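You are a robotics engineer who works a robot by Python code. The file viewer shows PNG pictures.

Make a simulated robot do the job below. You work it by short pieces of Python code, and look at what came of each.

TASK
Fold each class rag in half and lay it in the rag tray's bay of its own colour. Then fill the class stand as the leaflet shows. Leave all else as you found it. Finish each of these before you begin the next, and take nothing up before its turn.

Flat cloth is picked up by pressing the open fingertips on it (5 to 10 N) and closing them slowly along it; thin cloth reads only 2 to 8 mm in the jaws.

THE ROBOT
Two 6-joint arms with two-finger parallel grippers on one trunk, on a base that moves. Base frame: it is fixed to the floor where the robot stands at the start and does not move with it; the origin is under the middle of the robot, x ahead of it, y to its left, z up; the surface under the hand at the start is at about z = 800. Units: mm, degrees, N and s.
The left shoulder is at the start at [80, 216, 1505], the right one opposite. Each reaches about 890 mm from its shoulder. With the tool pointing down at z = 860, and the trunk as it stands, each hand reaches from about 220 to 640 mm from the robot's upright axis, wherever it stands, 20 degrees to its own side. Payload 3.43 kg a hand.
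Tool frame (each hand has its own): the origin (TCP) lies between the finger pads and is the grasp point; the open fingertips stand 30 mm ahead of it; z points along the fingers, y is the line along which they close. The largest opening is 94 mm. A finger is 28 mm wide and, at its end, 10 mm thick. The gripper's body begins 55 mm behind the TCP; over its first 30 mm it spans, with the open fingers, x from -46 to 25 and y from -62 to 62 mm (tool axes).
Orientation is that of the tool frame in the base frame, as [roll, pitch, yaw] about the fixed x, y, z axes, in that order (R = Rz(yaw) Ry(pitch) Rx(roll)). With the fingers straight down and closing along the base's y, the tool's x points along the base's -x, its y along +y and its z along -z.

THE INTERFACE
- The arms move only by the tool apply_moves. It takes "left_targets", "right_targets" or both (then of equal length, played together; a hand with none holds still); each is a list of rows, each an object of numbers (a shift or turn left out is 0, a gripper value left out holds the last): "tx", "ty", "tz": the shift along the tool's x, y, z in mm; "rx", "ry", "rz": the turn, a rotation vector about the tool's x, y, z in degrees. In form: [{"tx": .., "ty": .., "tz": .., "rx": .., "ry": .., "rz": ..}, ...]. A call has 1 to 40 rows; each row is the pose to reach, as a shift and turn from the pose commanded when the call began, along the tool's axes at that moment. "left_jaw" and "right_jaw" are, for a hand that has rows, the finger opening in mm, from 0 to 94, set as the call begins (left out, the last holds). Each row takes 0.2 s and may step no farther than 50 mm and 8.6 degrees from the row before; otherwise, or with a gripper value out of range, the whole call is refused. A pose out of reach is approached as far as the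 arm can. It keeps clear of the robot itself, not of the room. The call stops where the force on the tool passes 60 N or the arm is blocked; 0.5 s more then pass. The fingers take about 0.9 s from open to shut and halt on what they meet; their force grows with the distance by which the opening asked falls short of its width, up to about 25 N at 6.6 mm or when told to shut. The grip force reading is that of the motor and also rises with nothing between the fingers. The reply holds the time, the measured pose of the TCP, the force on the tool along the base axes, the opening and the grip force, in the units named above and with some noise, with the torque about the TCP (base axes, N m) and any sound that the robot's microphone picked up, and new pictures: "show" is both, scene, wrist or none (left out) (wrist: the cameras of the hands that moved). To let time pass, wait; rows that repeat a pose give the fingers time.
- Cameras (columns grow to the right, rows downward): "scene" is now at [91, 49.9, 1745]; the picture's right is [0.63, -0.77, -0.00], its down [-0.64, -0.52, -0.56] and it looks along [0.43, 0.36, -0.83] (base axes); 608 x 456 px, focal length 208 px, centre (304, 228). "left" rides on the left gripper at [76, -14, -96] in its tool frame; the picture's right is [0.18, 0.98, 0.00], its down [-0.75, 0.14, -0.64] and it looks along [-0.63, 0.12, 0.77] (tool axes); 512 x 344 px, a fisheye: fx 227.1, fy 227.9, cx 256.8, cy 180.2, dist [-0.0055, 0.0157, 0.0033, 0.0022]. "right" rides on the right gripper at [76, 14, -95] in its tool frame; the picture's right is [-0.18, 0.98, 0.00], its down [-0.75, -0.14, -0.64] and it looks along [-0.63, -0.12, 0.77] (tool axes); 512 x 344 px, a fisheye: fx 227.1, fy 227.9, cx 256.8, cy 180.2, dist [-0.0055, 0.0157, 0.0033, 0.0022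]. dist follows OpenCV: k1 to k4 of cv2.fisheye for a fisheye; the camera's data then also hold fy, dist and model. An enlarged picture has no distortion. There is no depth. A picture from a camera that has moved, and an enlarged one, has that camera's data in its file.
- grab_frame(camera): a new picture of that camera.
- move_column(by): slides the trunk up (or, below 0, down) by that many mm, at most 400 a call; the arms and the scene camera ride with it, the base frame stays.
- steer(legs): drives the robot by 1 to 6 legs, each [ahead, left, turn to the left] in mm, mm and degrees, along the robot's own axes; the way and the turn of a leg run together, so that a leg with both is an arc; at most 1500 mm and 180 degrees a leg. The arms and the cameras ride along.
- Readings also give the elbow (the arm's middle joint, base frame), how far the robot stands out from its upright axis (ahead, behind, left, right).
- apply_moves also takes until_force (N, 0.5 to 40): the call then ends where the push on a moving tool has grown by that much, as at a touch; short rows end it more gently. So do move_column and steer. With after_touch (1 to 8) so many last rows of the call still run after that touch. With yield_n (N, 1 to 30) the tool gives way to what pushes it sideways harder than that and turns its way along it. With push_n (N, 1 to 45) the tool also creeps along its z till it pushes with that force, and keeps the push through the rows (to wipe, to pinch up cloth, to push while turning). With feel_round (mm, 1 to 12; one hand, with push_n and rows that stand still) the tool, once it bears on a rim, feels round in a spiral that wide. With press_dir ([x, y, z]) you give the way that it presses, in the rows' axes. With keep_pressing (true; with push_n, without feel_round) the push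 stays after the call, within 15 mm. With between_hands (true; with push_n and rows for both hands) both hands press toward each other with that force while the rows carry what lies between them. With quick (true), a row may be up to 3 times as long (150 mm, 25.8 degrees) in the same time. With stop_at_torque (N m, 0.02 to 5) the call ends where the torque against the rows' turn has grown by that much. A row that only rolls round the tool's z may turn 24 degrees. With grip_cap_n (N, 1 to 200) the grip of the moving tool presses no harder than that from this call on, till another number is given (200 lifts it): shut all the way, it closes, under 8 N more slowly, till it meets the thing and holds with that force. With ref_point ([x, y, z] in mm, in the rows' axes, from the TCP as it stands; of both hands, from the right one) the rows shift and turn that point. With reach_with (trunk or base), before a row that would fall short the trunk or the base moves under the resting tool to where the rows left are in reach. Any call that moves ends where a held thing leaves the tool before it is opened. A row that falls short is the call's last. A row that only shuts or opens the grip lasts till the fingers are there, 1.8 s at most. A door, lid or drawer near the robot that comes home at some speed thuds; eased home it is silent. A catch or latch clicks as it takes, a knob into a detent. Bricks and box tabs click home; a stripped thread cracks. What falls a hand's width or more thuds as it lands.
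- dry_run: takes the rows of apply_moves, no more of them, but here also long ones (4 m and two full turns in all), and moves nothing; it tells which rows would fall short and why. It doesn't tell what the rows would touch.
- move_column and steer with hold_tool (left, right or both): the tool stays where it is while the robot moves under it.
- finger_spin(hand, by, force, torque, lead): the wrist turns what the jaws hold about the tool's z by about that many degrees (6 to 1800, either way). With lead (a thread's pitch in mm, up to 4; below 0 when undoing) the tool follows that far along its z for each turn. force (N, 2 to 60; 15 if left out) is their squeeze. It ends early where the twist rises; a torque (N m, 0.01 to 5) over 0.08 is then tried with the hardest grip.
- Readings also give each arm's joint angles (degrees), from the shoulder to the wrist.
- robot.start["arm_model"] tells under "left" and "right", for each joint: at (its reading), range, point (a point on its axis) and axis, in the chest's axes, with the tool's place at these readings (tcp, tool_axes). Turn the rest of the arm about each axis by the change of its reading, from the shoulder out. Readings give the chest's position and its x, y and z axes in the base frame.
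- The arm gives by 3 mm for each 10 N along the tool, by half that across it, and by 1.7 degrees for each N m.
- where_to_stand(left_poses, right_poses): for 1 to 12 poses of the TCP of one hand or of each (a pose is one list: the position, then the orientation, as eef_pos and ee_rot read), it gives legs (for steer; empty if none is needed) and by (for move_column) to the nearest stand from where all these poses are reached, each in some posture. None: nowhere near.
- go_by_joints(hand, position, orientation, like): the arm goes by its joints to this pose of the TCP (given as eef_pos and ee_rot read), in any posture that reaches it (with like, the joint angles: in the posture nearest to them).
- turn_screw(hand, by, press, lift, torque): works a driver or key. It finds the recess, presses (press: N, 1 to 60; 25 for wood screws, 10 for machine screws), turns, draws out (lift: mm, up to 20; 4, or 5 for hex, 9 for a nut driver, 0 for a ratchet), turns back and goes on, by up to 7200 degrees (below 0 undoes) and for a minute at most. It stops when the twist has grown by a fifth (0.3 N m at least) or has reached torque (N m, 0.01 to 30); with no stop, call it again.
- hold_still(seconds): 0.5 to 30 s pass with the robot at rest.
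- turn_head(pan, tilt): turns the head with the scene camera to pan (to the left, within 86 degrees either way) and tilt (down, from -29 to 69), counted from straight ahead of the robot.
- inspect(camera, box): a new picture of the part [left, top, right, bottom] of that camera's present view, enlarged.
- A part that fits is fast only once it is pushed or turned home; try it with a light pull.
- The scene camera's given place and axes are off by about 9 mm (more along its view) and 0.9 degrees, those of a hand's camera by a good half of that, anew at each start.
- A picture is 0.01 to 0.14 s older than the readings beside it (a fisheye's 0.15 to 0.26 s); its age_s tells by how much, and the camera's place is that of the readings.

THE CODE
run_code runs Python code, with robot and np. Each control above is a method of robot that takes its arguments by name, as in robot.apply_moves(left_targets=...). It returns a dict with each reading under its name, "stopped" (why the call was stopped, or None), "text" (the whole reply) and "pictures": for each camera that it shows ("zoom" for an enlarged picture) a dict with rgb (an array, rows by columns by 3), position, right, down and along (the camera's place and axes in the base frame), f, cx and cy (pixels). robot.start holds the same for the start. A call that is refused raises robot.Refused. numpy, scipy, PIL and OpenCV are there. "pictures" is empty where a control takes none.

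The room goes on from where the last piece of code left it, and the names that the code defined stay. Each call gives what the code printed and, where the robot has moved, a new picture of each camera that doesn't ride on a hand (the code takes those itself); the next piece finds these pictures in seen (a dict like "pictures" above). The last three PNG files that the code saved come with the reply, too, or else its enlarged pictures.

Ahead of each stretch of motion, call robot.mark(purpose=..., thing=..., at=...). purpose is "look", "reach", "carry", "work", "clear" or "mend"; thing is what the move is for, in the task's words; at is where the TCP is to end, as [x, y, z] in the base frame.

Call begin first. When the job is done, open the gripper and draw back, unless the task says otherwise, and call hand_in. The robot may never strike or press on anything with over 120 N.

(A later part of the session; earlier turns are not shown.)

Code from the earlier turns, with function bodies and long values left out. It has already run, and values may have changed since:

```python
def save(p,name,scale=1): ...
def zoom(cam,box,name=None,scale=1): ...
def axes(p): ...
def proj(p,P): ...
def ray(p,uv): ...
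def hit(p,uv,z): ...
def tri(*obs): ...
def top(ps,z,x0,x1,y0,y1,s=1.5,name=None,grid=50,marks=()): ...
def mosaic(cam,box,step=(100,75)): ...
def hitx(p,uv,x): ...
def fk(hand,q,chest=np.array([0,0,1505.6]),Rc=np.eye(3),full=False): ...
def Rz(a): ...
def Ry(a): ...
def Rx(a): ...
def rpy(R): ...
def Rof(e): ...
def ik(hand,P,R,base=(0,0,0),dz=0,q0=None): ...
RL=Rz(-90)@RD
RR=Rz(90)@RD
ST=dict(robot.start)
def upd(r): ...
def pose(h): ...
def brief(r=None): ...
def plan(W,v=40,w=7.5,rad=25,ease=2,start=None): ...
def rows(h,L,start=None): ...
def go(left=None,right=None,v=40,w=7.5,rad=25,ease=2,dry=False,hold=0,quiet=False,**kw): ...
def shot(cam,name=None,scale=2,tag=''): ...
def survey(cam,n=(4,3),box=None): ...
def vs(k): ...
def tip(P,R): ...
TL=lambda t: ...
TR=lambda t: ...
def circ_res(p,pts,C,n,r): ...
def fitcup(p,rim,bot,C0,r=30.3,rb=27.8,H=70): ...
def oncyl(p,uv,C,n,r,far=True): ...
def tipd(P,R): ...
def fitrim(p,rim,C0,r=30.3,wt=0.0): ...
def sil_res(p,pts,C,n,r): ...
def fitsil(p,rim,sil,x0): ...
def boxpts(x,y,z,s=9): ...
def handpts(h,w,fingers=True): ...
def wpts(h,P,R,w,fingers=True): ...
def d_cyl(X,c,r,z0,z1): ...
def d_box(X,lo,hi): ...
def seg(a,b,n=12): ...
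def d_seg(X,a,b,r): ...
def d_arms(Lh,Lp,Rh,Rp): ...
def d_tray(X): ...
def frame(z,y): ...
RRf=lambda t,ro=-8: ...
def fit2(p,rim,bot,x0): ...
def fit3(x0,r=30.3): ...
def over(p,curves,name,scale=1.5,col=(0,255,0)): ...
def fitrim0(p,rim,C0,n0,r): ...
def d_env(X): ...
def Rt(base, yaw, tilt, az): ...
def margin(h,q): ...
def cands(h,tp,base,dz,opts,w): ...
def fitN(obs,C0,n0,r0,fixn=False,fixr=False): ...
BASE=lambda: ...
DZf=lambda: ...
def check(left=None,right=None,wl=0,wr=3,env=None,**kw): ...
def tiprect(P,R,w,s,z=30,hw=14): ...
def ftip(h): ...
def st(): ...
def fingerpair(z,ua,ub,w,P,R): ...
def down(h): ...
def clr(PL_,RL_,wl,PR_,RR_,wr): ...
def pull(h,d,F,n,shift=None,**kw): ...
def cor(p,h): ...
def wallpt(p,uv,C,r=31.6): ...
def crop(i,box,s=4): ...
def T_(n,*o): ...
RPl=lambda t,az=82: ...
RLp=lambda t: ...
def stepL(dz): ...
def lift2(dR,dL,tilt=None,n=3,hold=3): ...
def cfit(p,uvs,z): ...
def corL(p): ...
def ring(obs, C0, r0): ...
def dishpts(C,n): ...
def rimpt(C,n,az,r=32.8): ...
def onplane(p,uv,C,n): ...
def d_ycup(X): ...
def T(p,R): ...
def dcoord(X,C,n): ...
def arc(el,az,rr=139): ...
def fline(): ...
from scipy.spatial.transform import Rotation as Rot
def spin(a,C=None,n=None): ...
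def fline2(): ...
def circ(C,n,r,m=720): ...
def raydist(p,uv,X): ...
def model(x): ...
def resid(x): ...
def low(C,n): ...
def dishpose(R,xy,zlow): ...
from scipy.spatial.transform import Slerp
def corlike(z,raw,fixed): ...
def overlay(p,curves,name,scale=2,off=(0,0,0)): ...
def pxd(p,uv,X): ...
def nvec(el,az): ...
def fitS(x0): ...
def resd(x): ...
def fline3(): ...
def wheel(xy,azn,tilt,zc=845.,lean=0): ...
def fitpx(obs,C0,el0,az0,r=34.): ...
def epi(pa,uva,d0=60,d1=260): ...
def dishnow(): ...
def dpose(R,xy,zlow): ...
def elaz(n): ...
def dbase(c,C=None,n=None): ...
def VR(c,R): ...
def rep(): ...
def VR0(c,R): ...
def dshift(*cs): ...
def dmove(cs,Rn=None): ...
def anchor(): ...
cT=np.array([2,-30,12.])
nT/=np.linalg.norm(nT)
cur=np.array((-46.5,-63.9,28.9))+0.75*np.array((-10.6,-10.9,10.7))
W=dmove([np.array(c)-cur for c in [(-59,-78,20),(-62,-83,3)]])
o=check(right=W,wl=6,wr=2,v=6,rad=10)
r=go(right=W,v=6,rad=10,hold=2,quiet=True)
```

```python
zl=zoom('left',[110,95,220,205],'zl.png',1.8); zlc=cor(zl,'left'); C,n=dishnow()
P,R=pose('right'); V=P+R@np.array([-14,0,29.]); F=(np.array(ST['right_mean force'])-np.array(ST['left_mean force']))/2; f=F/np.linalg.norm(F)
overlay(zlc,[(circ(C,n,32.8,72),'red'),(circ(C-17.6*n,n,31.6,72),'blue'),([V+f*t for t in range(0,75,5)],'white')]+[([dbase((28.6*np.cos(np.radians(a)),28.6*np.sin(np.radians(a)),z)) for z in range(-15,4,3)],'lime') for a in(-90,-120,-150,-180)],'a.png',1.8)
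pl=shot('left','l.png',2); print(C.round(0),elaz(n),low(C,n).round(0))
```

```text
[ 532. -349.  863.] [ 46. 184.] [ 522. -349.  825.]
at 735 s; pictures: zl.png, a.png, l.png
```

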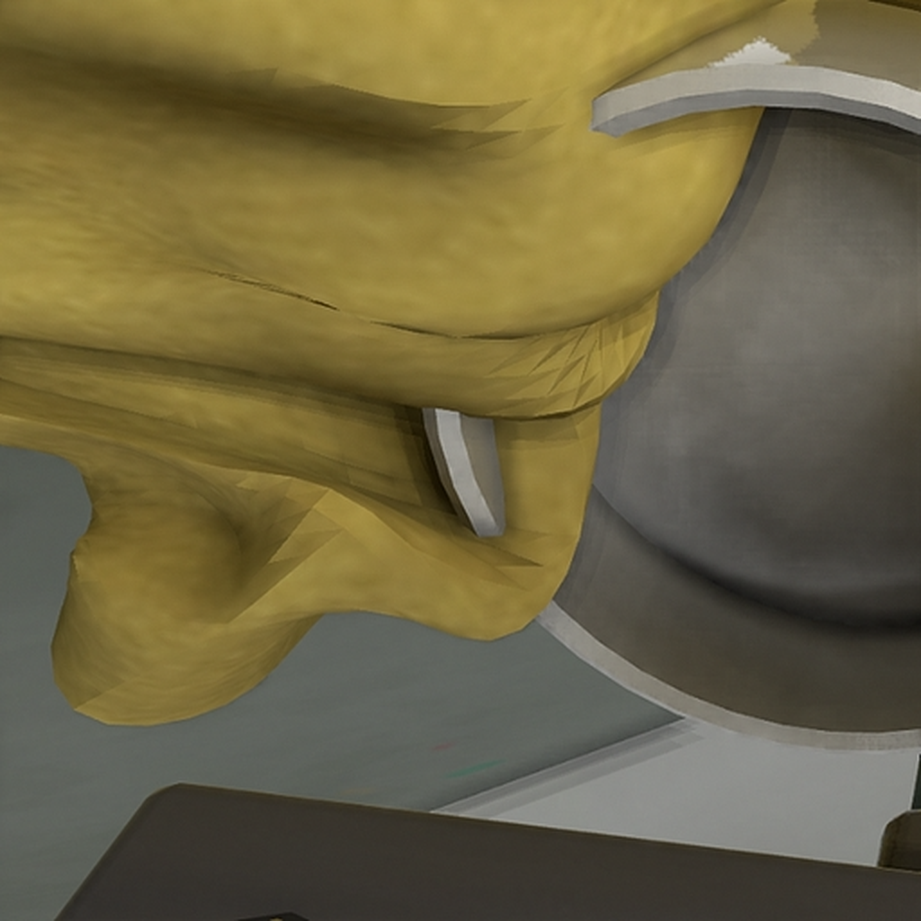

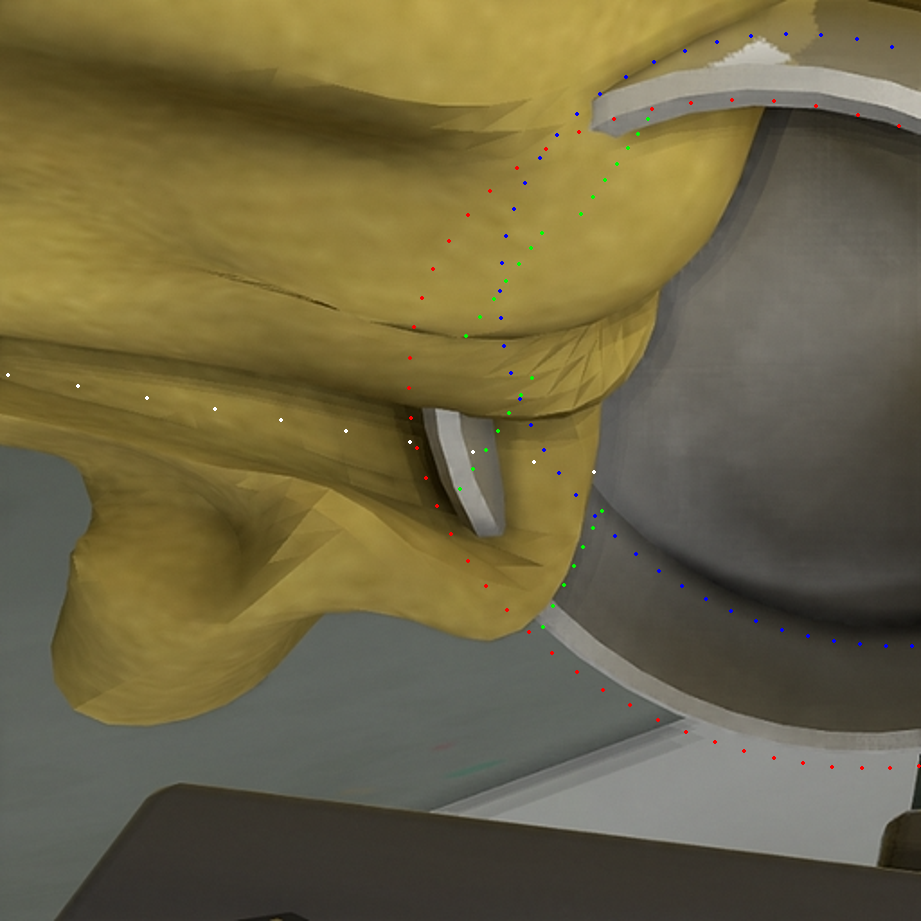

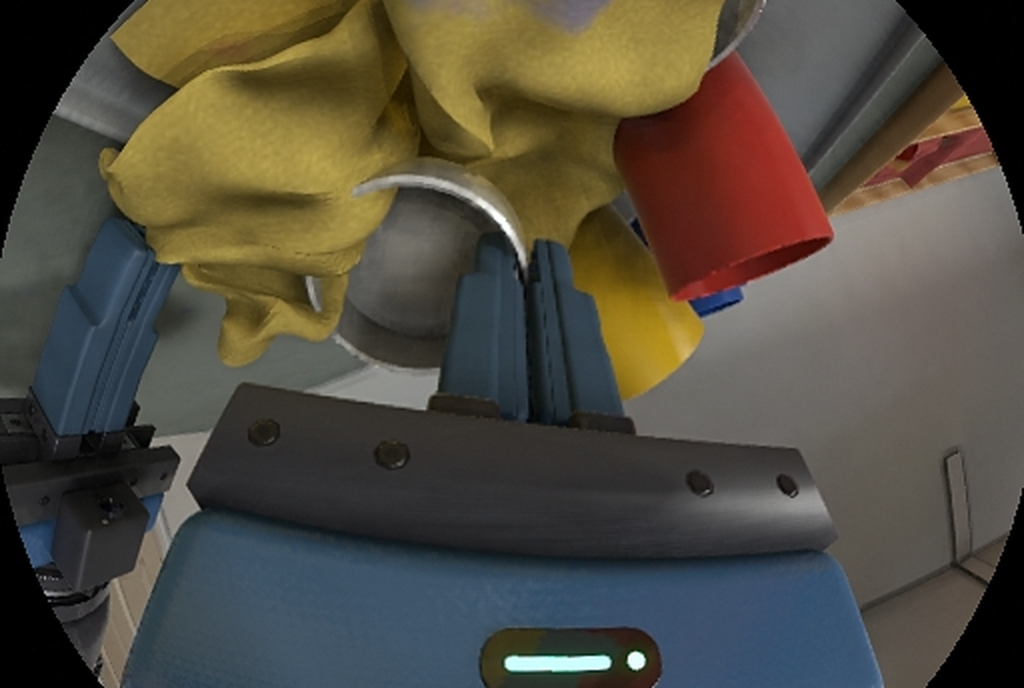

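```python
YA=np.array([622,-320,830.]); YB=np.array([640,-305,885.])
def clr2(PL_,RL_,wl,PR_,RR_,wr,dz=0):
    XL=wpts('left',PL_,RL_,wl);XR=wpts('right',PR_,RR_,wr)
    ql,el,pl_=ik('left',PL_,RL_,base=BASE(),dz=DZf()+dz,q0=np.array(ST['left_joint angles']));qr,er,pr_=ik('right',PR_,RR_,base=BASE(),dz=DZf()+dz,q0=np.array(ST['right_joint angles']))
    return dict(ik=(round(el),round(er)),ql=ql.round().astype(int).tolist(),qr=qr.round().astype(int).tolist(),env=(round(d_env(XL)),round(d_env(XR))),arms=round(d_arms(XL,pl_,XR,pr_)))
def DP(C,R): return (np.array(C,float)-R@cT,R)
def VT(V,R): return (np.array(V,float)-R@np.array([-12,0,28.]),R)
for dz in (0,-80):
  for yaw,tl,az in [(130,8,-20),(160,8,-20),(130,15,-30)]:
    for Rr in (Rt(RR,0,40,90),Rt(RR,15,35,110)):
        print(dz,(yaw,tl,az),clr2(*DP((452,-348,868),Rt(RL,yaw,tl,az)),6,*VT((530,-335,875),Rr),2,dz), clr2(*DP((452,-348,868),Rt(RL,yaw,tl,az)),6,*VT((508,-348,935),Rr),2,dz)['arms'])
```

```text
0 (130, 8, -20) {'ik': (0, 0), 'ql': [-49, 24, 0, 77, -4, -94, 89], 'qr': [16, 18, 0, 80, 40, -106, -97], 'env': (110, 61), 'arms': 12} 10
0 (130, 8, -20) {'ik': (0, 0), 'ql': [-49, 24, 0, 77, -4, -94, 89], 'qr': [12, 25, 0, 71, 32, -113, -109], 'env': (110, 58), 'arms': 23} 15
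0 (160, 8, -20) {'ik': (0, 0), 'ql': [-51, 25, 0, 76, -4, -93, 120], 'qr': [16, 18, 0, 80, 40, -106, -97], 'env': (121, 61), 'arms': 6} 18
0 (160, 8, -20) {'ik': (0, 0), 'ql': [-51, 25, 0, 76, -4, -93, 120], 'qr': [12, 25, 0, 71, 32, -113, -109], 'env': (121, 58), 'arms': 9} 14
0 (130, 15, -30) {'ik': (0, 0), 'ql': [-50, 19, 0, 82, -5, -87, 89], 'qr': [16, 18, 0, 80, 40, -106, -97], 'env': (111, 61), 'arms': 20} 20
0 (130, 15, -30) {'ik': (0, 0), 'ql': [-50, 19, 0, 82, -5, -87, 89], 'qr': [12, 25, 0, 71, 32, -113, -109], 'env': (111, 58), 'arms': 34} 22
-80 (130, 8, -20) {'ik': (0, 6), 'ql': [-49, 26, 0, 87, -4, -107, 88], 'qr': [16, 20, 0, 91, 44, -115, -88], 'env': (110, 61), 'arms': -4} 8
-80 (130, 8, -20) {'ik': (0, 45), 'ql': [-49, 26, 0, 87, -4, -107, 88], 'qr': [11, 27, 0, 78, 36, -115, -102], 'env': (110, 58), 'arms': -25} -16
-80 (160, 8, -20) {'ik': (0, 6), 'ql': [-51, 27, 0, 86, -4, -107, 119], 'qr': [16, 20, 0, 91, 44, -115, -88], 'env': (121, 61), 'arms': -17} -2
-80 (160, 8, -20) {'ik': (0, 45), 'ql': [-51, 27, 0, 86, -4, -107, 119], 'qr': [11, 27, 0, 78, 36, -115, -102], 'env': (121, 58), 'arms': -37} -25
-80 (130, 15, -30) {'ik': (0, 6), 'ql': [-50, 22, 0, 93, -5, -101, 88], 'qr': [16, 20, 0, 91, 44, -115, -88], 'env': (111, 61), 'arms': 2} 13
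-80 (130, 15, -30) {'ik': (0, 45), 'ql': [-50, 22, 0, 93, -5, -101, 88], 'qr': [11, 27, 0, 78, 36, -115, -102], 'env': (111, 58), 'arms': -17} -9
at 735 s; pictures: none, as the robot has not moved
```

```python
P,R=pose('right'); F=(np.array(ST['right_mean force'])-np.array(ST['left_mean force']))/2; f=F/np.linalg.norm(F); C,n=dishnow()
d=22*f+9*n
robot.mark(purpose='mend',thing='yellow rag',at=[float(v) for v in (P+d).round()])
r=go(right=[(P+d,R)],v=14,quiet=True); print(r['stopped'],r['left_wrist_force'],r['right_wrist_force'],r['right_gripper_width'])
def twistpath(RLe,RRe,Ce,az1,rad_=80,h=8,N=5,az0=None):
    PL0,RL0=pose('left'); PR0,RR0=pose('right'); C0,n0=dishnow(); V0=PR0+RR0@np.array([-12,0,28.])
    Q=Rot.from_rotvec(np.cross([0,0,1.],n0)/np.linalg.norm(np.cross([0,0,1.],n0))*np.arccos(n0[2])).as_matrix(); v=Q.T@(V0-C0); a0=np.degrees(np.arctan2(v[1],v[0]))%360
    print('start az',round(a0),'radius',np.hypot(v[0],v[1]).round(),'h',v[2].round())
    sl=Slerp([0,1],Rot.from_matrix([RL0,RLe])); sr=Slerp([0,1],Rot.from_matrix([RR0,RRe])); L=[];Rr=[]
    for s in np.arange(1,N+1)/N:
        Rl=sl(s).as_matrix(); Rq=sr(s).as_matrix(); Cc=C0+(np.array(Ce)-C0)*s; nn=Rl@nT
        Q=Rot.from_rotvec(np.cross([0,0,1.],nn)/np.linalg.norm(np.cross([0,0,1.],nn))*np.arccos(nn[2])).as_matrix(); a=np.radians(a0+(az1-a0)*s)
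        V=Cc+Q@np.array([rad_*np.cos(a),rad_*np.sin(a),h]); L.append(DP(Cc,Rl)); Rr.append(VT(V,Rq)); print(Cc.round(),elaz(nn),low(Cc,nn)[2].round(),V.round(),clr(*L[-1],6,*Rr[-1],2))
    return L,Rr
for RLe,RRe in [(Rt(RL,125,18,-50),Rt(RR,15,35,110)),(Rt(RL,135,20,-60),Rt(RR,20,32,115))]:
    WL,WR=twistpath(RLe,RRe,(452,-350,865),368)
```

```text
None [-2.5, -2.9, -1.6] [2.8, 3.0, 0.8] 1.8
start az 238 radius 82.0 h 10.0
[ 519. -346.  865.] [ 53. 186.] 828.0 [ 509. -425.  861.] {'ik': (0, 0), 'elbow': (69, 67), 'env': (49, 119), 'arms': 68, 'zmin': (848, 840)}
[ 503. -347.  865.] [ 62. 183.] 831.0 [ 523. -422.  883.] {'ik': (0, 0), 'elbow': (73, 68), 'env': (61, 113), 'arms': 65, 'zmin': (844, 863)}
[ 486. -348.  865.] [ 69. 173.] 834.0 [ 536. -403.  895.] {'ik': (0, 0), 'elbow': (76, 69), 'env': (76, 96), 'arms': 60, 'zmin': (839, 876)}
[ 469. -349.  865.] [ 73. 151.] 836.0 [ 540. -371.  895.] {'ik': (0, 0), 'elbow': (80, 70), 'env': (91, 74), 'arms': 55, 'zmin': (835, 877)}
[ 452. -350.  865.] [ 72. 123.] 836.0 [ 529. -335.  883.] {'ik': (0, 0), 'elbow': (84, 72), 'env': (100, 61), 'arms': 44, 'zmin': (834, 866)}
start az 238 radius 82.0 h 10.0
[ 519. -346.  865.] [ 54. 186.] 829.0 [ 509. -425.  861.] {'ik': (0, 0), 'elbow': (69, 67), 'env': (50, 119), 'arms': 68, 'zmin': (847, 841)}
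[ 503. -347.  865.] [ 63. 182.] 832.0 [ 523. -422.  883.] {'ik': (0, 0), 'elbow': (73, 68), 'env': (62, 112), 'arms': 67, 'zmin': (843, 863)}
[ 486. -348.  865.] [ 71. 168.] 835.0 [ 537. -402.  895.] {'ik': (0, 0), 'elbow': (76, 68), 'env': (79, 94), 'arms': 62, 'zmin': (838, 877)}
[ 469. -349.  865.] [ 73. 140.] 836.0 [ 541. -370.  894.] {'ik': (0, 1), 'elbow': (80, 69), 'env': (90, 72), 'arms': 57, 'zmin': (834, 877)}
[ 452. -350.  865.] [ 69. 114.] 834.0 [ 530. -335.  880.] {'ik': (0, 0), 'elbow': (84, 72), 'env': (97, 58), 'arms': 36, 'zmin': (832, 864)}
at 736 s; pictures: scene
```

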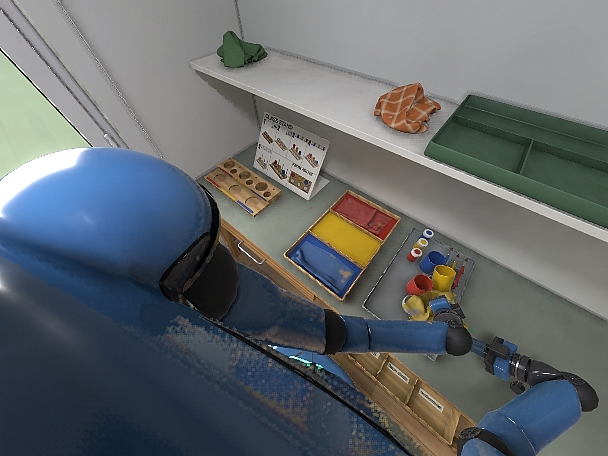

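```python
RLe,RRe=Rt(RL,125,16,-50),Rt(RR,15,35,110)
WL,WR=twistpath(RLe,RRe,(452,-350,866),368,rad_=74,h=3)
o=check(left=WL,right=WR,wl=6,wr=2,v=14,w=6,rad=10)
assert o[:,3:].min()>-1 and o[:,2].min()>20
robot.mark(purpose='mend',thing='yellow rag',at=[float(v) for v in WL[-1][0].round()])
r=go(left=WL,right=WR,v=14,w=6,rad=10,hold=2,quiet=True,until_force=11); print(r['stopped'],[l for l in r['text'].split('\n') if 'reach' in l or 'sound' in l]); rep()
print(dishnow()[0].round(),ftip('right').round())
zl=zoom('left',[115,55,295,235],'zl.png',1.8); pr=shot('right','r.png',2); ps=zoom('scene',[380,250,480,345],'s.png',1.5)
```

```text
start az 238 radius 82.0 h 10.0
[ 519. -346.  865.] [ 54. 187.] 829.0 [ 513. -419.  857.] {'ik': (0, 0), 'elbow': (69, 67), 'env': (49, 111), 'arms': 65, 'zmin': (848, 837)}
[ 503. -347.  865.] [ 62. 185.] 832.0 [ 524. -417.  877.] {'ik': (0, 0), 'elbow': (72, 67), 'env': (61, 106), 'arms': 63, 'zmin': (845, 857)}
[ 486. -348.  865.] [ 70. 176.] 835.0 [ 534. -399.  888.] {'ik': (0, 0), 'elbow': (75, 68), 'env': (76, 92), 'arms': 59, 'zmin': (841, 869)}
[ 469. -349.  866.] [ 75. 153.] 837.0 [ 536. -370.  888.] {'ik': (0, 0), 'elbow': (79, 70), 'env': (92, 74), 'arms': 54, 'zmin': (837, 870)}
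[ 452. -350.  866.] [ 74. 122.] 837.0 [ 524. -338.  877.] {'ik': (0, 0), 'elbow': (82, 73), 'env': (100, 64), 'arms': 39, 'zmin': (837, 860)}
rows 16 min envL,envR,arms,-ikL,-ikR [33. 64. 39. -0. -0.] at [ 0 15 15  0 11]
None []
w 7.7 1.7 FL [ 5.2  6.  -0.8] FR [-5.1 -6.5  1.5] on dish (up,lat,n) [-2.6  7.7 -0.5] V0 [45.3 56.6 -2.2] M [-0.04, 0.01, 0.49]
[ 453. -347.  865.] [ 524. -349.  870.]
at 743 s; pictures: scene, zl.png, r.png, s.png
```

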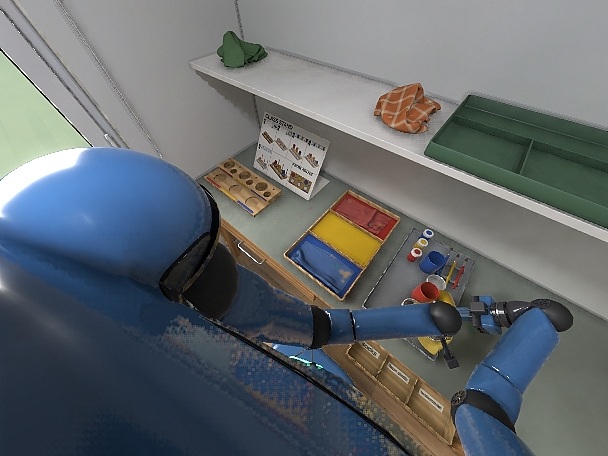

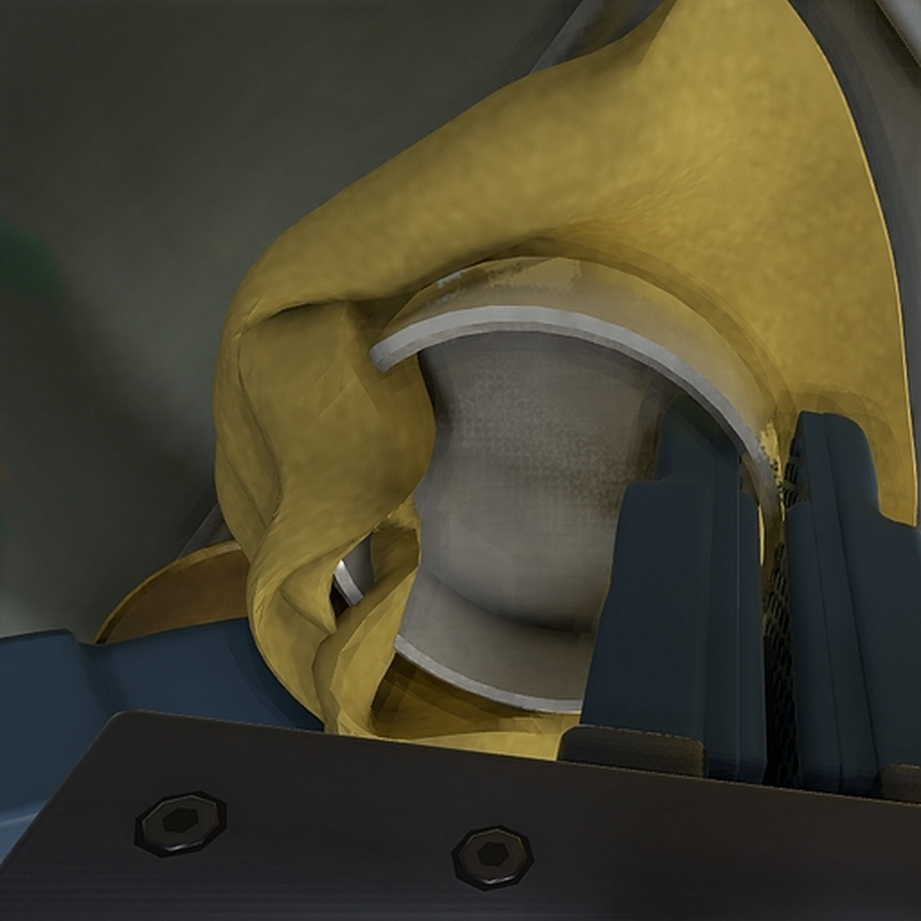

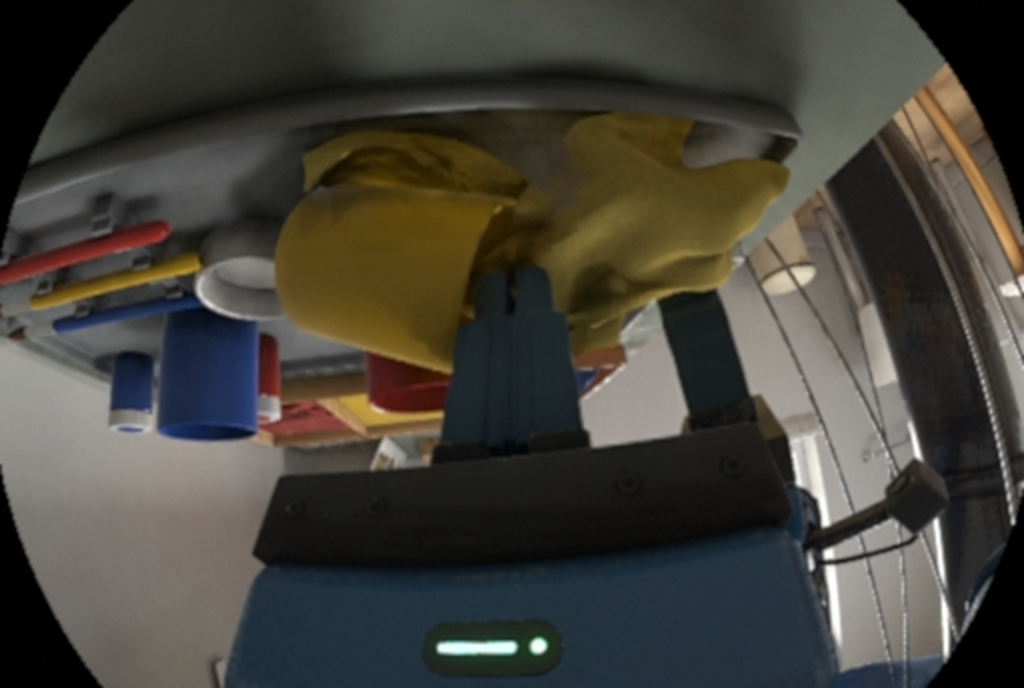

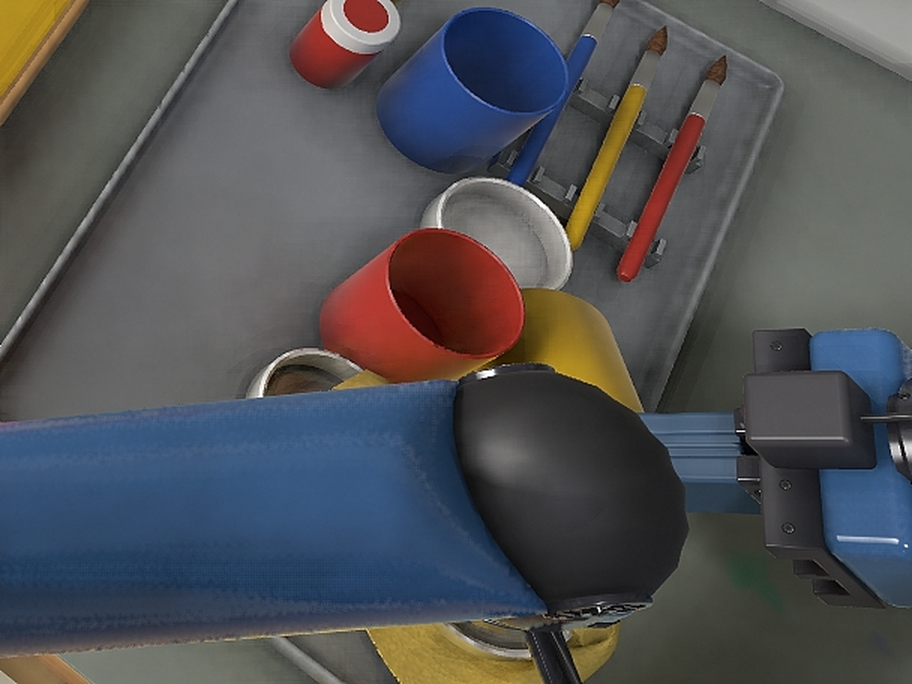

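```python
pl=shot('left','l.png',2); zr=zoom('right',[130,40,400,220],'zr.png',1.8); C,n=dishnow()
P,R=pose('right'); V=P+R@np.array([-12,0,28.]); F=(np.array(ST['right_mean force'])-np.array(ST['left_mean force']))/2; f=F/np.linalg.norm(F)
print(V.round(),[ (V+f*t).round() for t in(33,64,90)])
zlc=cor(zl,'left')
overlay(zlc,[(circ(C,n,32.8,72),'red'),(circ(C-17.6*n,n,31.6,72),'blue'),([V+f*t for t in range(0,95,5)],'white')],'a.png',1.8)
```

```text
[ 522. -341.  879.] [array([ 501., -366.,  884.]), array([ 482., -389.,  888.]), array([ 465., -409.,  892.])]
at 743 s; pictures: l.png, zr.png, a.png
```

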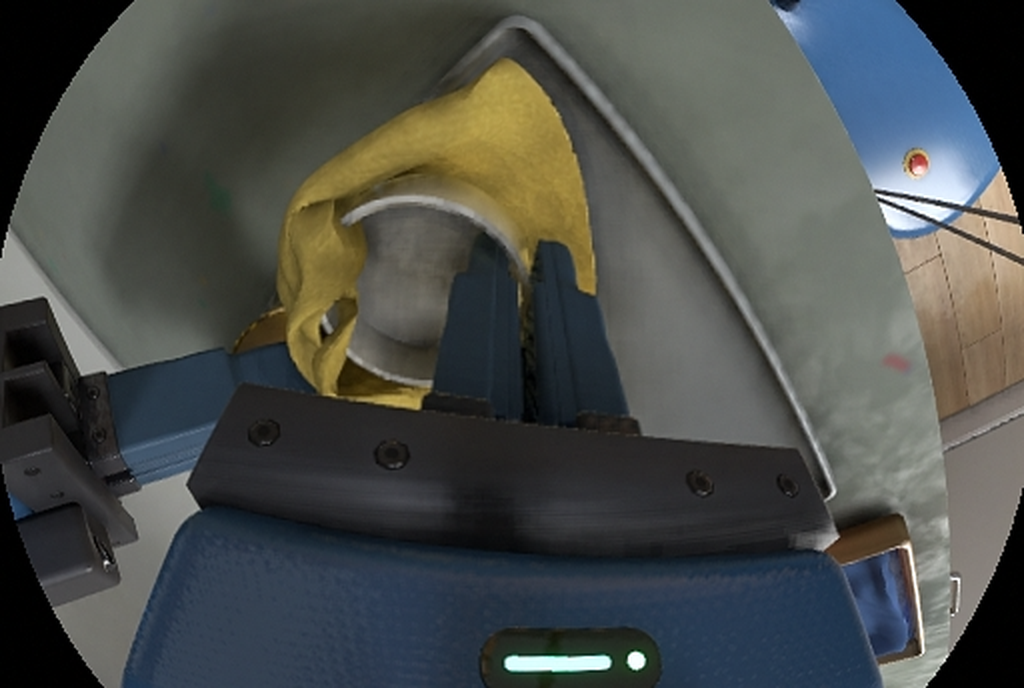

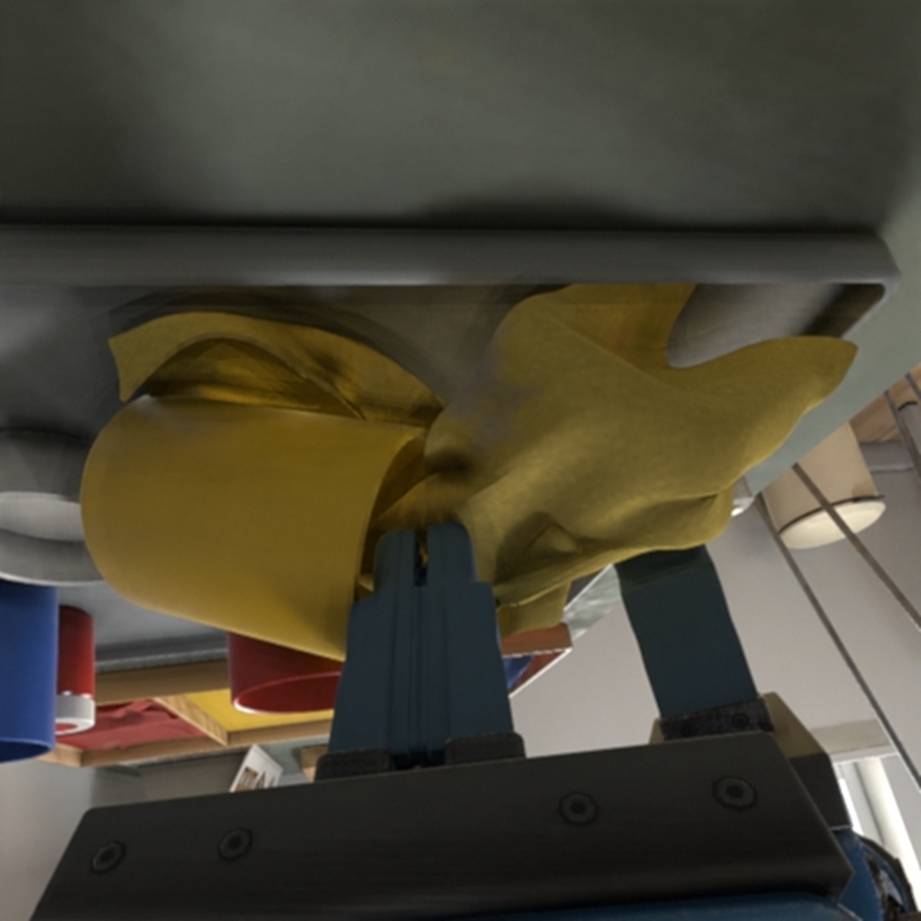

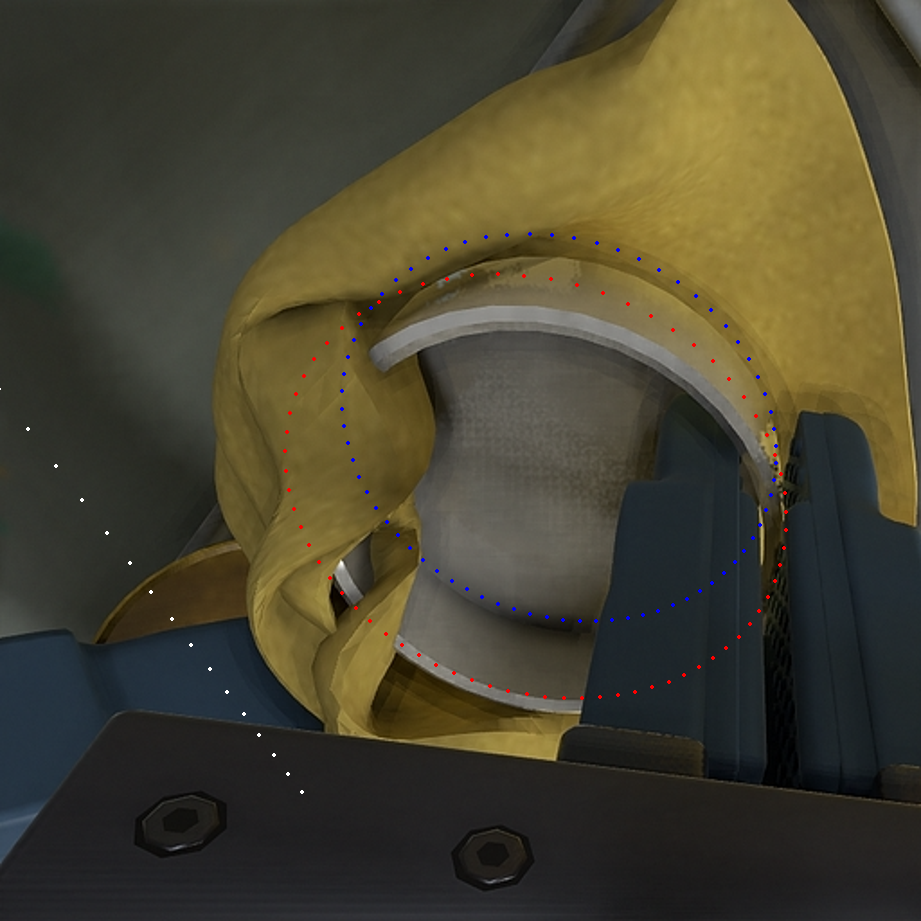

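```python
CRd=np.array([556,-266.]); YA=np.array([605,-335,835.]); YB=np.array([535,-345,848.])
for dz in (0,60):
  for RLe in (Rt(RL,125,12,-50),):
    for Rr in (Rt(RR,15,35,110),Rt(RR,0,45,90),Rt(RR,-10,45,80),Rt(RR,10,50,100)):
        C_=np.array((487,-348,930.)); o=[clr2(*DP(C_,RLe),6,*VT(C_+np.array(v),Rr),2,dz) for v in [(64,-28,10),(50,-23,68),(75,-35,45),(95,-45,0)]]
        print(dz,[(a['ik'],a['arms']) for a in o],o[1]['qr'],o[1]['ql'])
```

```text
0 [((0, 30), 31), ((0, 76), 24), ((0, 47), 44), ((0, 5), 48)] [15, 31, 0, 75, 36, -115, -104] [-44, 27, 0, 83, 1, -97, 79]
0 [((0, 0), 52), ((0, 32), 22), ((0, 12), 54), ((0, 0), 59)] [21, 23, 0, 88, 50, -115, -88] [-44, 27, 0, 83, 1, -97, 79]
0 [((0, 0), 40), ((0, 9), 21), ((0, 0), 51), ((0, 0), 61)] [22, 20, 0, 96, 51, -115, -79] [-44, 27, 0, 83, 1, -97, 79]
0 [((0, 13), 53), ((0, 52), 24), ((0, 29), 55), ((0, 0), 68)] [20, 28, 0, 75, 53, -115, -98] [-44, 27, 0, 83, 1, -97, 79]
60 [((0, 0), 61), ((0, 36), 24), ((0, 7), 56), ((0, 0), 81)] [15, 30, 0, 71, 33, -115, -109] [-44, 25, 0, 74, 1, -87, 79]
60 [((0, 0), 52), ((0, 0), 22), ((0, 0), 54), ((0, 0), 80)] [21, 23, 0, 81, 47, -115, -95] [-44, 25, 0, 74, 1, -87, 79]
60 [((0, 0), 40), ((0, 0), 21), ((0, 0), 51), ((0, 0), 66)] [22, 18, 0, 89, 47, -110, -87] [-44, 25, 0, 74, 1, -87, 79]
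60 [((0, 0), 64), ((0, 19), 24), ((0, 0), 55), ((0, 0), 97)] [21, 29, 0, 67, 48, -115, -106] [-44, 25, 0, 74, 1, -87, 79]
at 743 s; pictures: none, as the robot has not moved
```

```python
RLe=Rt(RL,125,12,-50); RRe=Rt(RR,-8,45,82)
C1=np.array((478,-348,890.)); WL=[DP(C1,RLe)]; WR=[VT(C1+np.array((62,-28,16)),RRe)]
o=check(left=WL,right=WR,wl=7,wr=2,v=14,w=6)
assert o[:,3:].min()>-1 and o[:,2].min()>20
robot.mark(purpose='mend',thing='yellow rag',at=[float(v) for v in (WL[0][0]+[0,0,50]).round()])
r=go(left=WL,right=WR,v=14,w=6,quiet=True); print(r['stopped'],[l for l in r['text'].split('\n') if 'reach' in l or 'sound' in l],r['left_wrist_force'],r['right_wrist_force'])
r=upd(robot.move_column(by=50,until_force=6)); print(r['stopped']); rep()
print(dishnow()[0].round(),ftip('right').round())
pl=shot('left','l.png',2); pr=shot('right','r.png',2); ps=zoom('scene',[380,260,490,365],'s.png',1.5)
```

```text
rows 7 min envL,envR,arms,-ikL,-ikR [51.  2. 40. -0. -0.] at [6 1 3 6 6]
None [] [1.2, 0.3, 0.5] [-1.5, -0.2, 0.3]
None
w 5.5 1.7 FL [ 1.7  0.9 -1.1] FR [-1.9 -0.4 -0.6] on dish (up,lat,n) [ 0.2  1.9 -0.3] V0 [59.  38.2 -5.1] M [0.0, -0.01, 0.12]
[ 478. -352.  940.] [ 540. -381.  943.]
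at 749 s; pictures: scene, l.png, r.png, s.png
```

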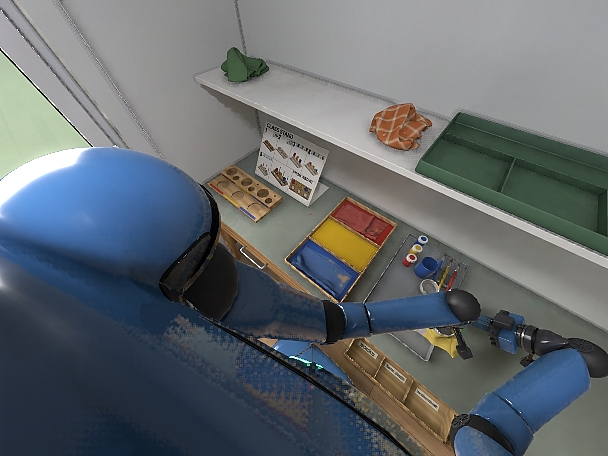

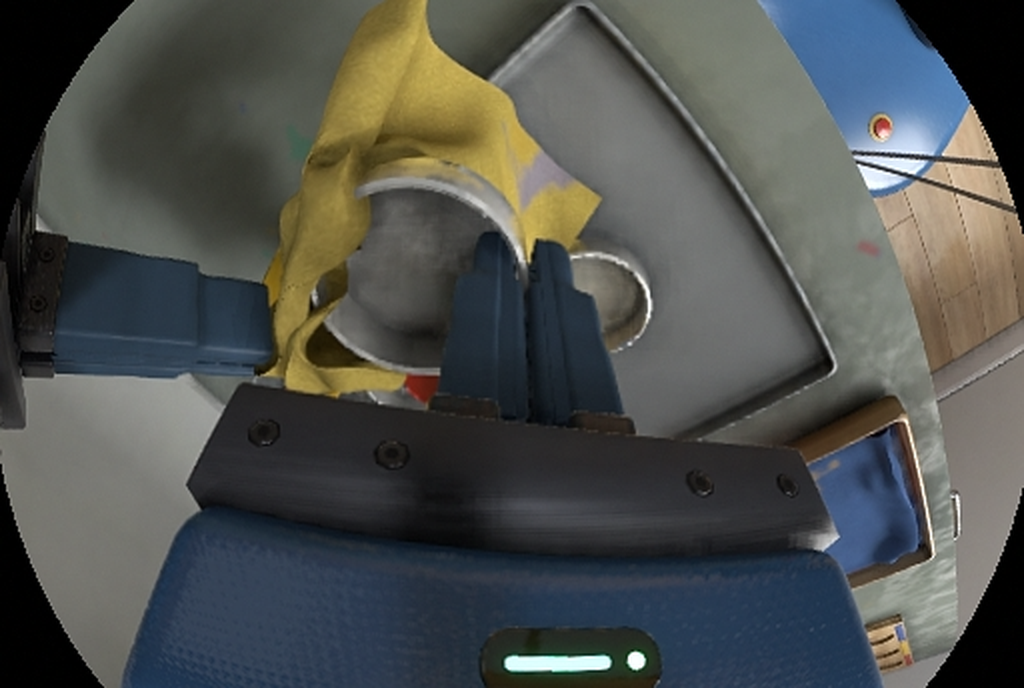

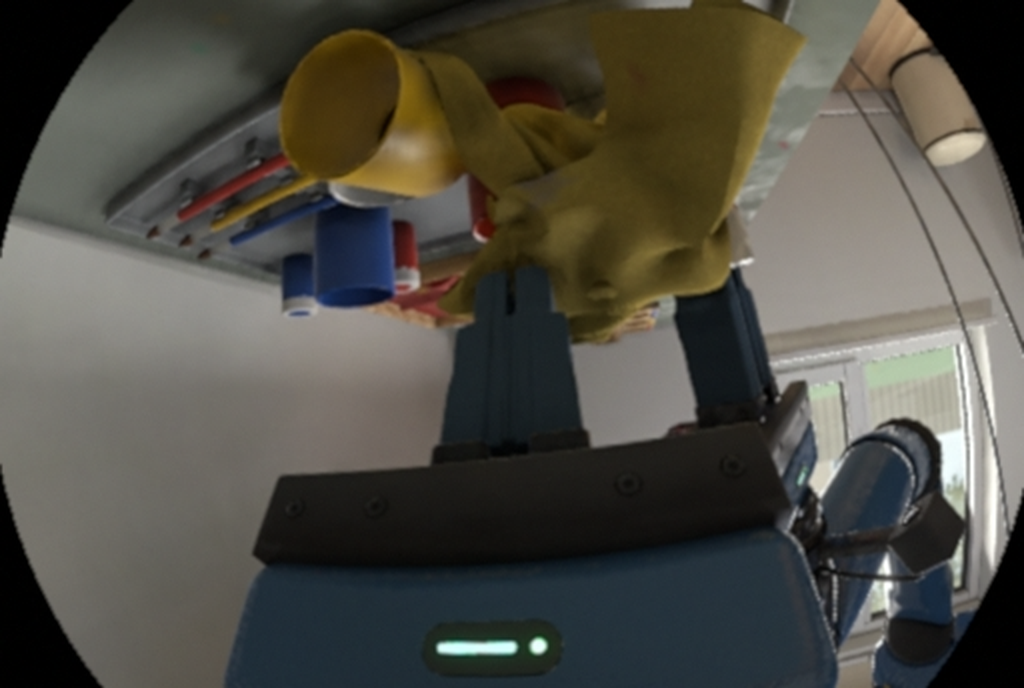

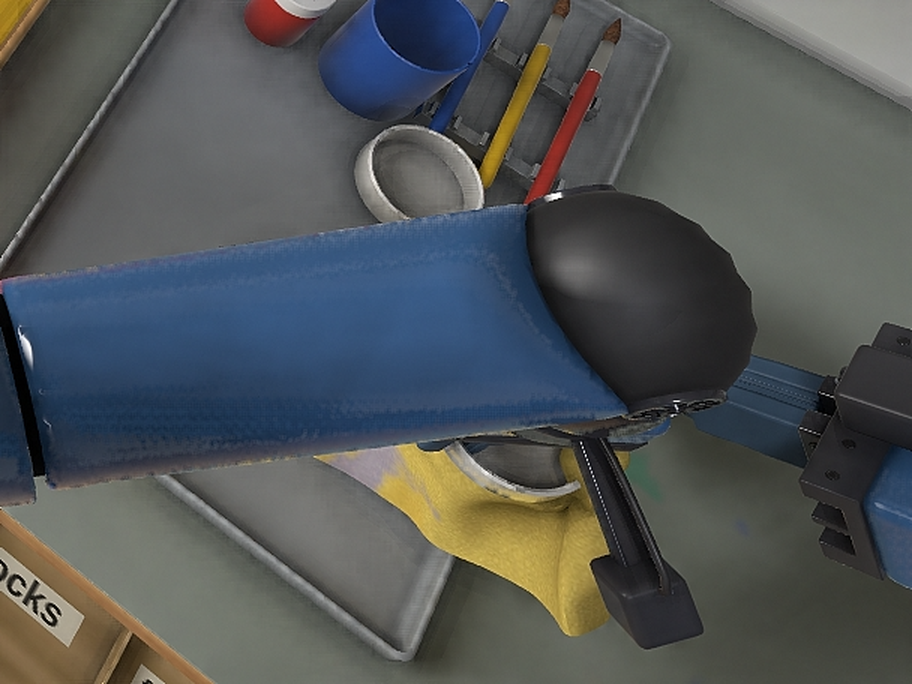

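```python
zl=zoom('left',[115,55,295,235],'zl.png',1.8); zr=zoom('right',[130,0,410,200],'zr.png',2); zr2=zoom('right',[130,0,290,130],'zr2.png',1.6)
```

```text
at 749 s; pictures: zl.png, zr.png, zr2.png
```

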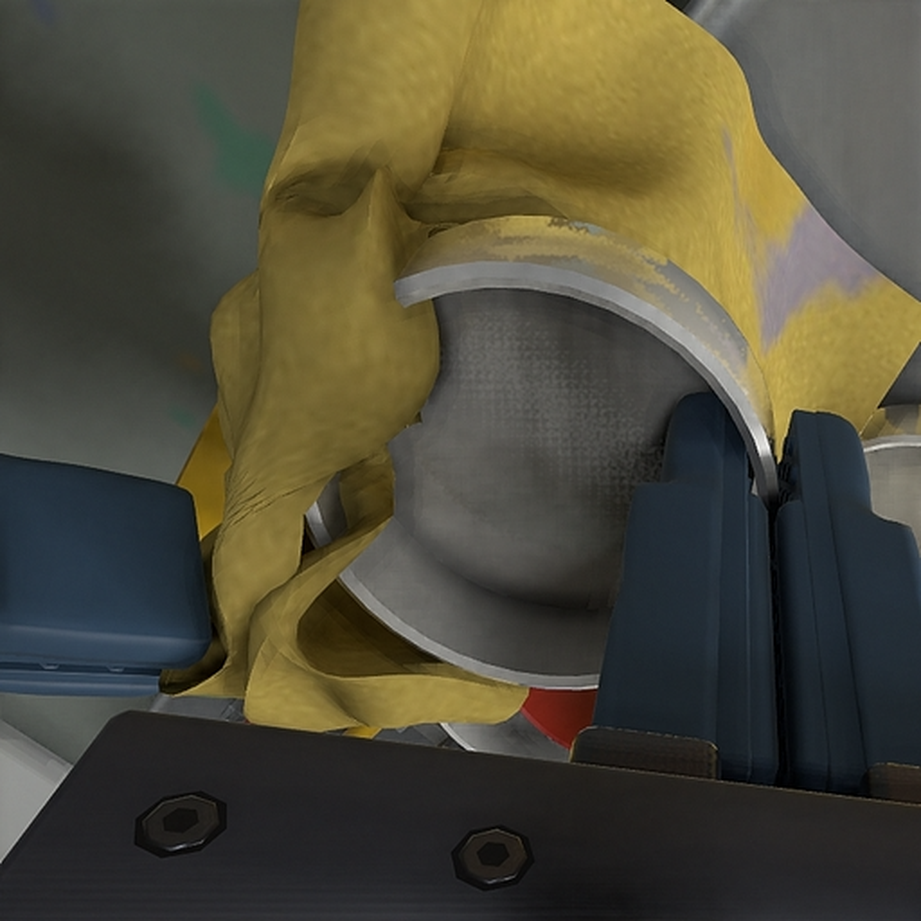

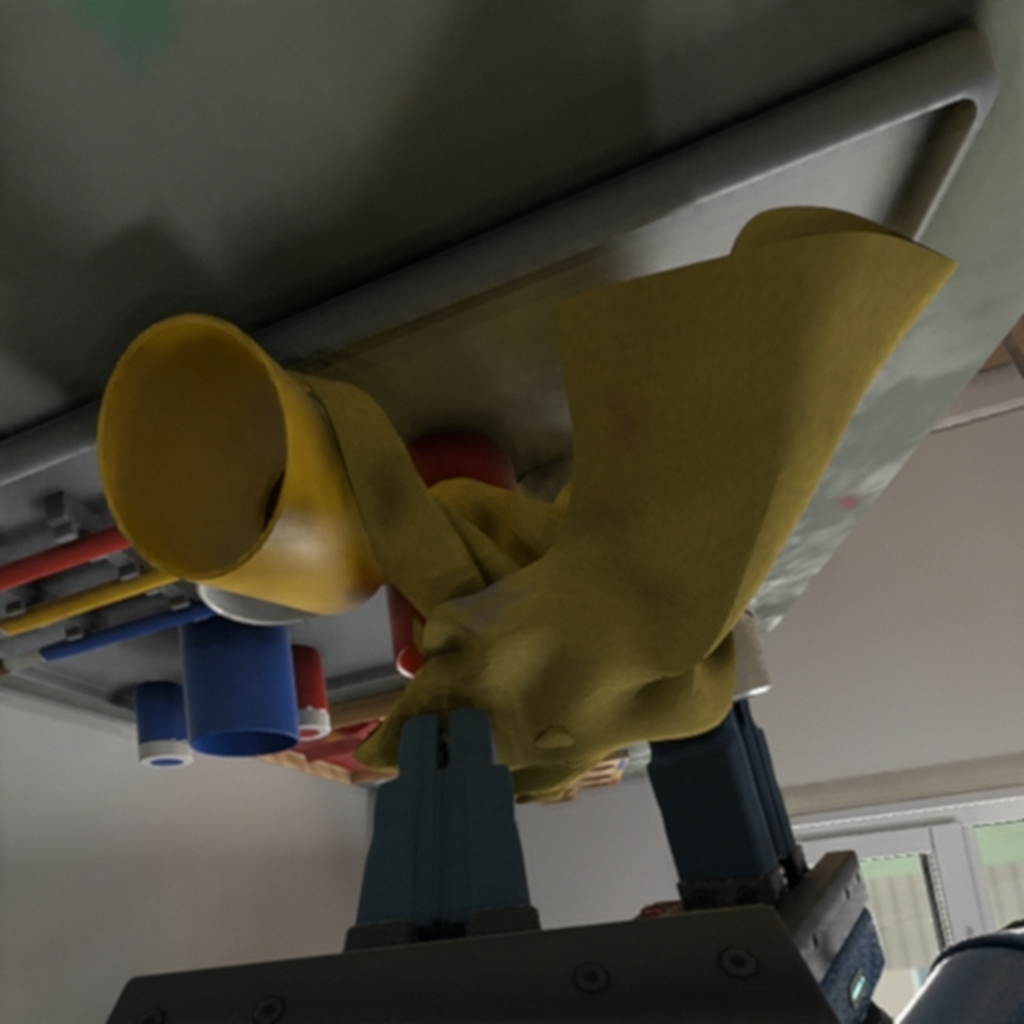

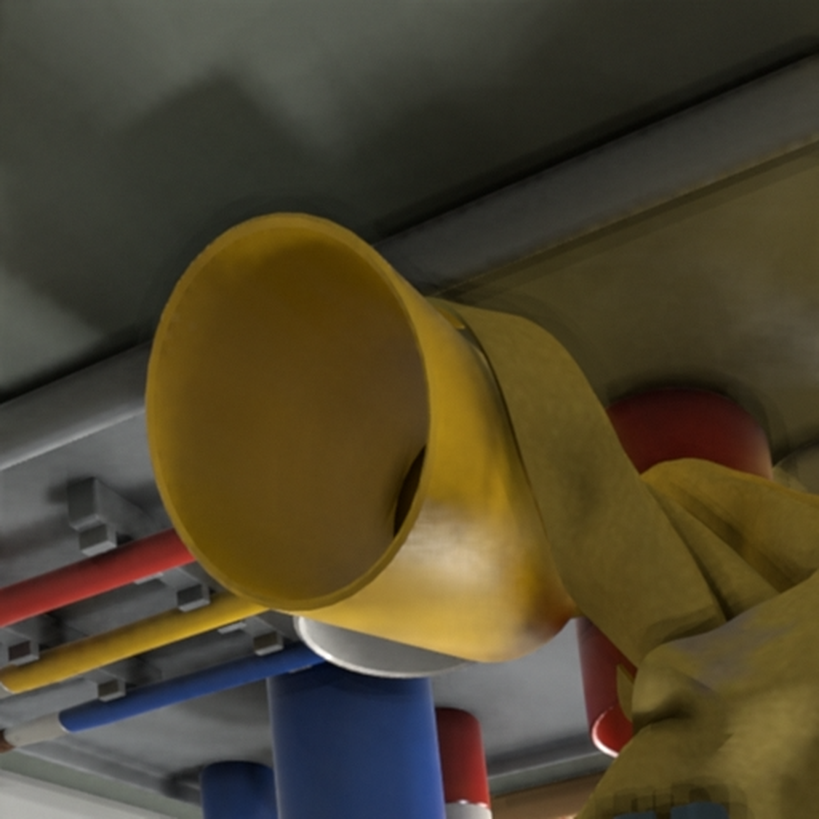

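```python
def polar(az,rad_,h):
    C,n=dishnow(); ax=np.cross([0,0,1.],n); Q=Rot.from_rotvec(ax/np.linalg.norm(ax)*np.arccos(n[2])).as_matrix(); a=np.radians(az)
    return C+Q@np.array([rad_*np.cos(a),rad_*np.sin(a),h])
def unpolar(X):
    C,n=dishnow(); ax=np.cross([0,0,1.],n); Q=Rot.from_rotvec(ax/np.linalg.norm(ax)*np.arccos(n[2])).as_matrix(); v=Q.T@(X-C)
    return (round(np.degrees(np.arctan2(v[1],v[0]))%360),round(np.hypot(v[0],v[1])),round(v[2]))
def anc2():
    P,R=pose('right'); V=P+R@np.array([-12,0,28.]); F=(np.array(ST['right_mean force'])-np.array(ST['left_mean force']))/2; f=F/np.linalg.norm(F)
    print('V0',unpolar(V),'|F|',np.linalg.norm(F).round(1),[(t,unpolar(V+f*t)) for t in(33,50,64,80,96)])
RRe=Rt(RR,-12,48,80)
W=[VT(polar(322,60,25),RRe),VT(polar(312,54,62),RRe)]
o=check(right=W,wl=6,wr=2,v=9,rad=15)
assert o[:,3:].min()>-1 and o[:,2].min()>10
robot.mark(purpose='mend',thing='yellow rag',at=[float(v) for v in W[-1][0].round()])
r=go(right=W,v=9,rad=15,hold=2,quiet=True,until_force=6); print(r['stopped'],[l for l in r['text'].split('\n') if 'reach' in l or 'sound' in l]); rep(); anc2()
zl=zoom('left',[115,55,295,235],'zl.png',1.8); zr=zoom('right',[130,0,410,200],'zr.png',1.8)
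```

```text
rows 10 min envL,envR,arms,-ikL,-ikR [69. 70. 13. -0. -1.] at [0 0 9 0 9]
Traceback (most recent call last):
  File "code423", line 13, in <module>
    assert o[:,3:].min()>-1 and o[:,2].min()>10
           ^^^^^^^^^^^^^^^^^^^^^^^^^^^^^^^^^^^^
AssertionError
at 749 s; pictures: none, as the robot has not moved
```

```python
RRe=Rt(RR,-16,48,76); PLn,RLn=pose('left'); dz=np.array([0,0,-8.])
W=[VT(polar(322,60,25)+dz*0.4,RRe),VT(polar(315,55,62)+dz,RRe)]; WL=[(PLn+dz*0.4,RLn),(PLn+dz,RLn)]
o=check(left=WL,right=W,wl=6,wr=2,v=9,rad=15)
assert o[:,3:].min()>-1 and o[:,2].min()>10
robot.mark(purpose='mend',thing='yellow rag',at=[float(v) for v in W[-1][0].round()])
r=go(left=WL,right=W,v=9,rad=15,hold=2,quiet=True,until_force=6); print(r['stopped'],[l for l in r['text'].split('\n') if 'reach' in l or 'sound' in l]); rep(); anc2()
zl=zoom('left',[115,55,295,235],'zl.png',1.8); zr=zoom('right',[130,0,410,200],'zr.png',1.8)
```

```text
rows 9 min envL,envR,arms,-ikL,-ikR [65. 70. 12. -0. -0.] at [8 0 8 0 2]
stopped in row 6 (right hand): the force on the tool changed by as much as was asked; the commanded pose now lies on the row's line, as far along as the tool got []
w 5.5 1.7 FL [0.8 0.5 1.7] FR [-0.2  0.  -2.6] on dish (up,lat,n) [0.5 0.6 2.1] V0 [60.5 16.1 19.6] M [-0.12, -0.11, 0.04]
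V0 (323, 59, 27) |F| 2.2 [(33, (317, 49, -4)), (50, (313, 44, -20)), (64, (309, 40, -33)), (80, (304, 36, -48)), (96, (297, 32, -63))]
at 752 s; pictures: scene, zl.png, zr.png
```

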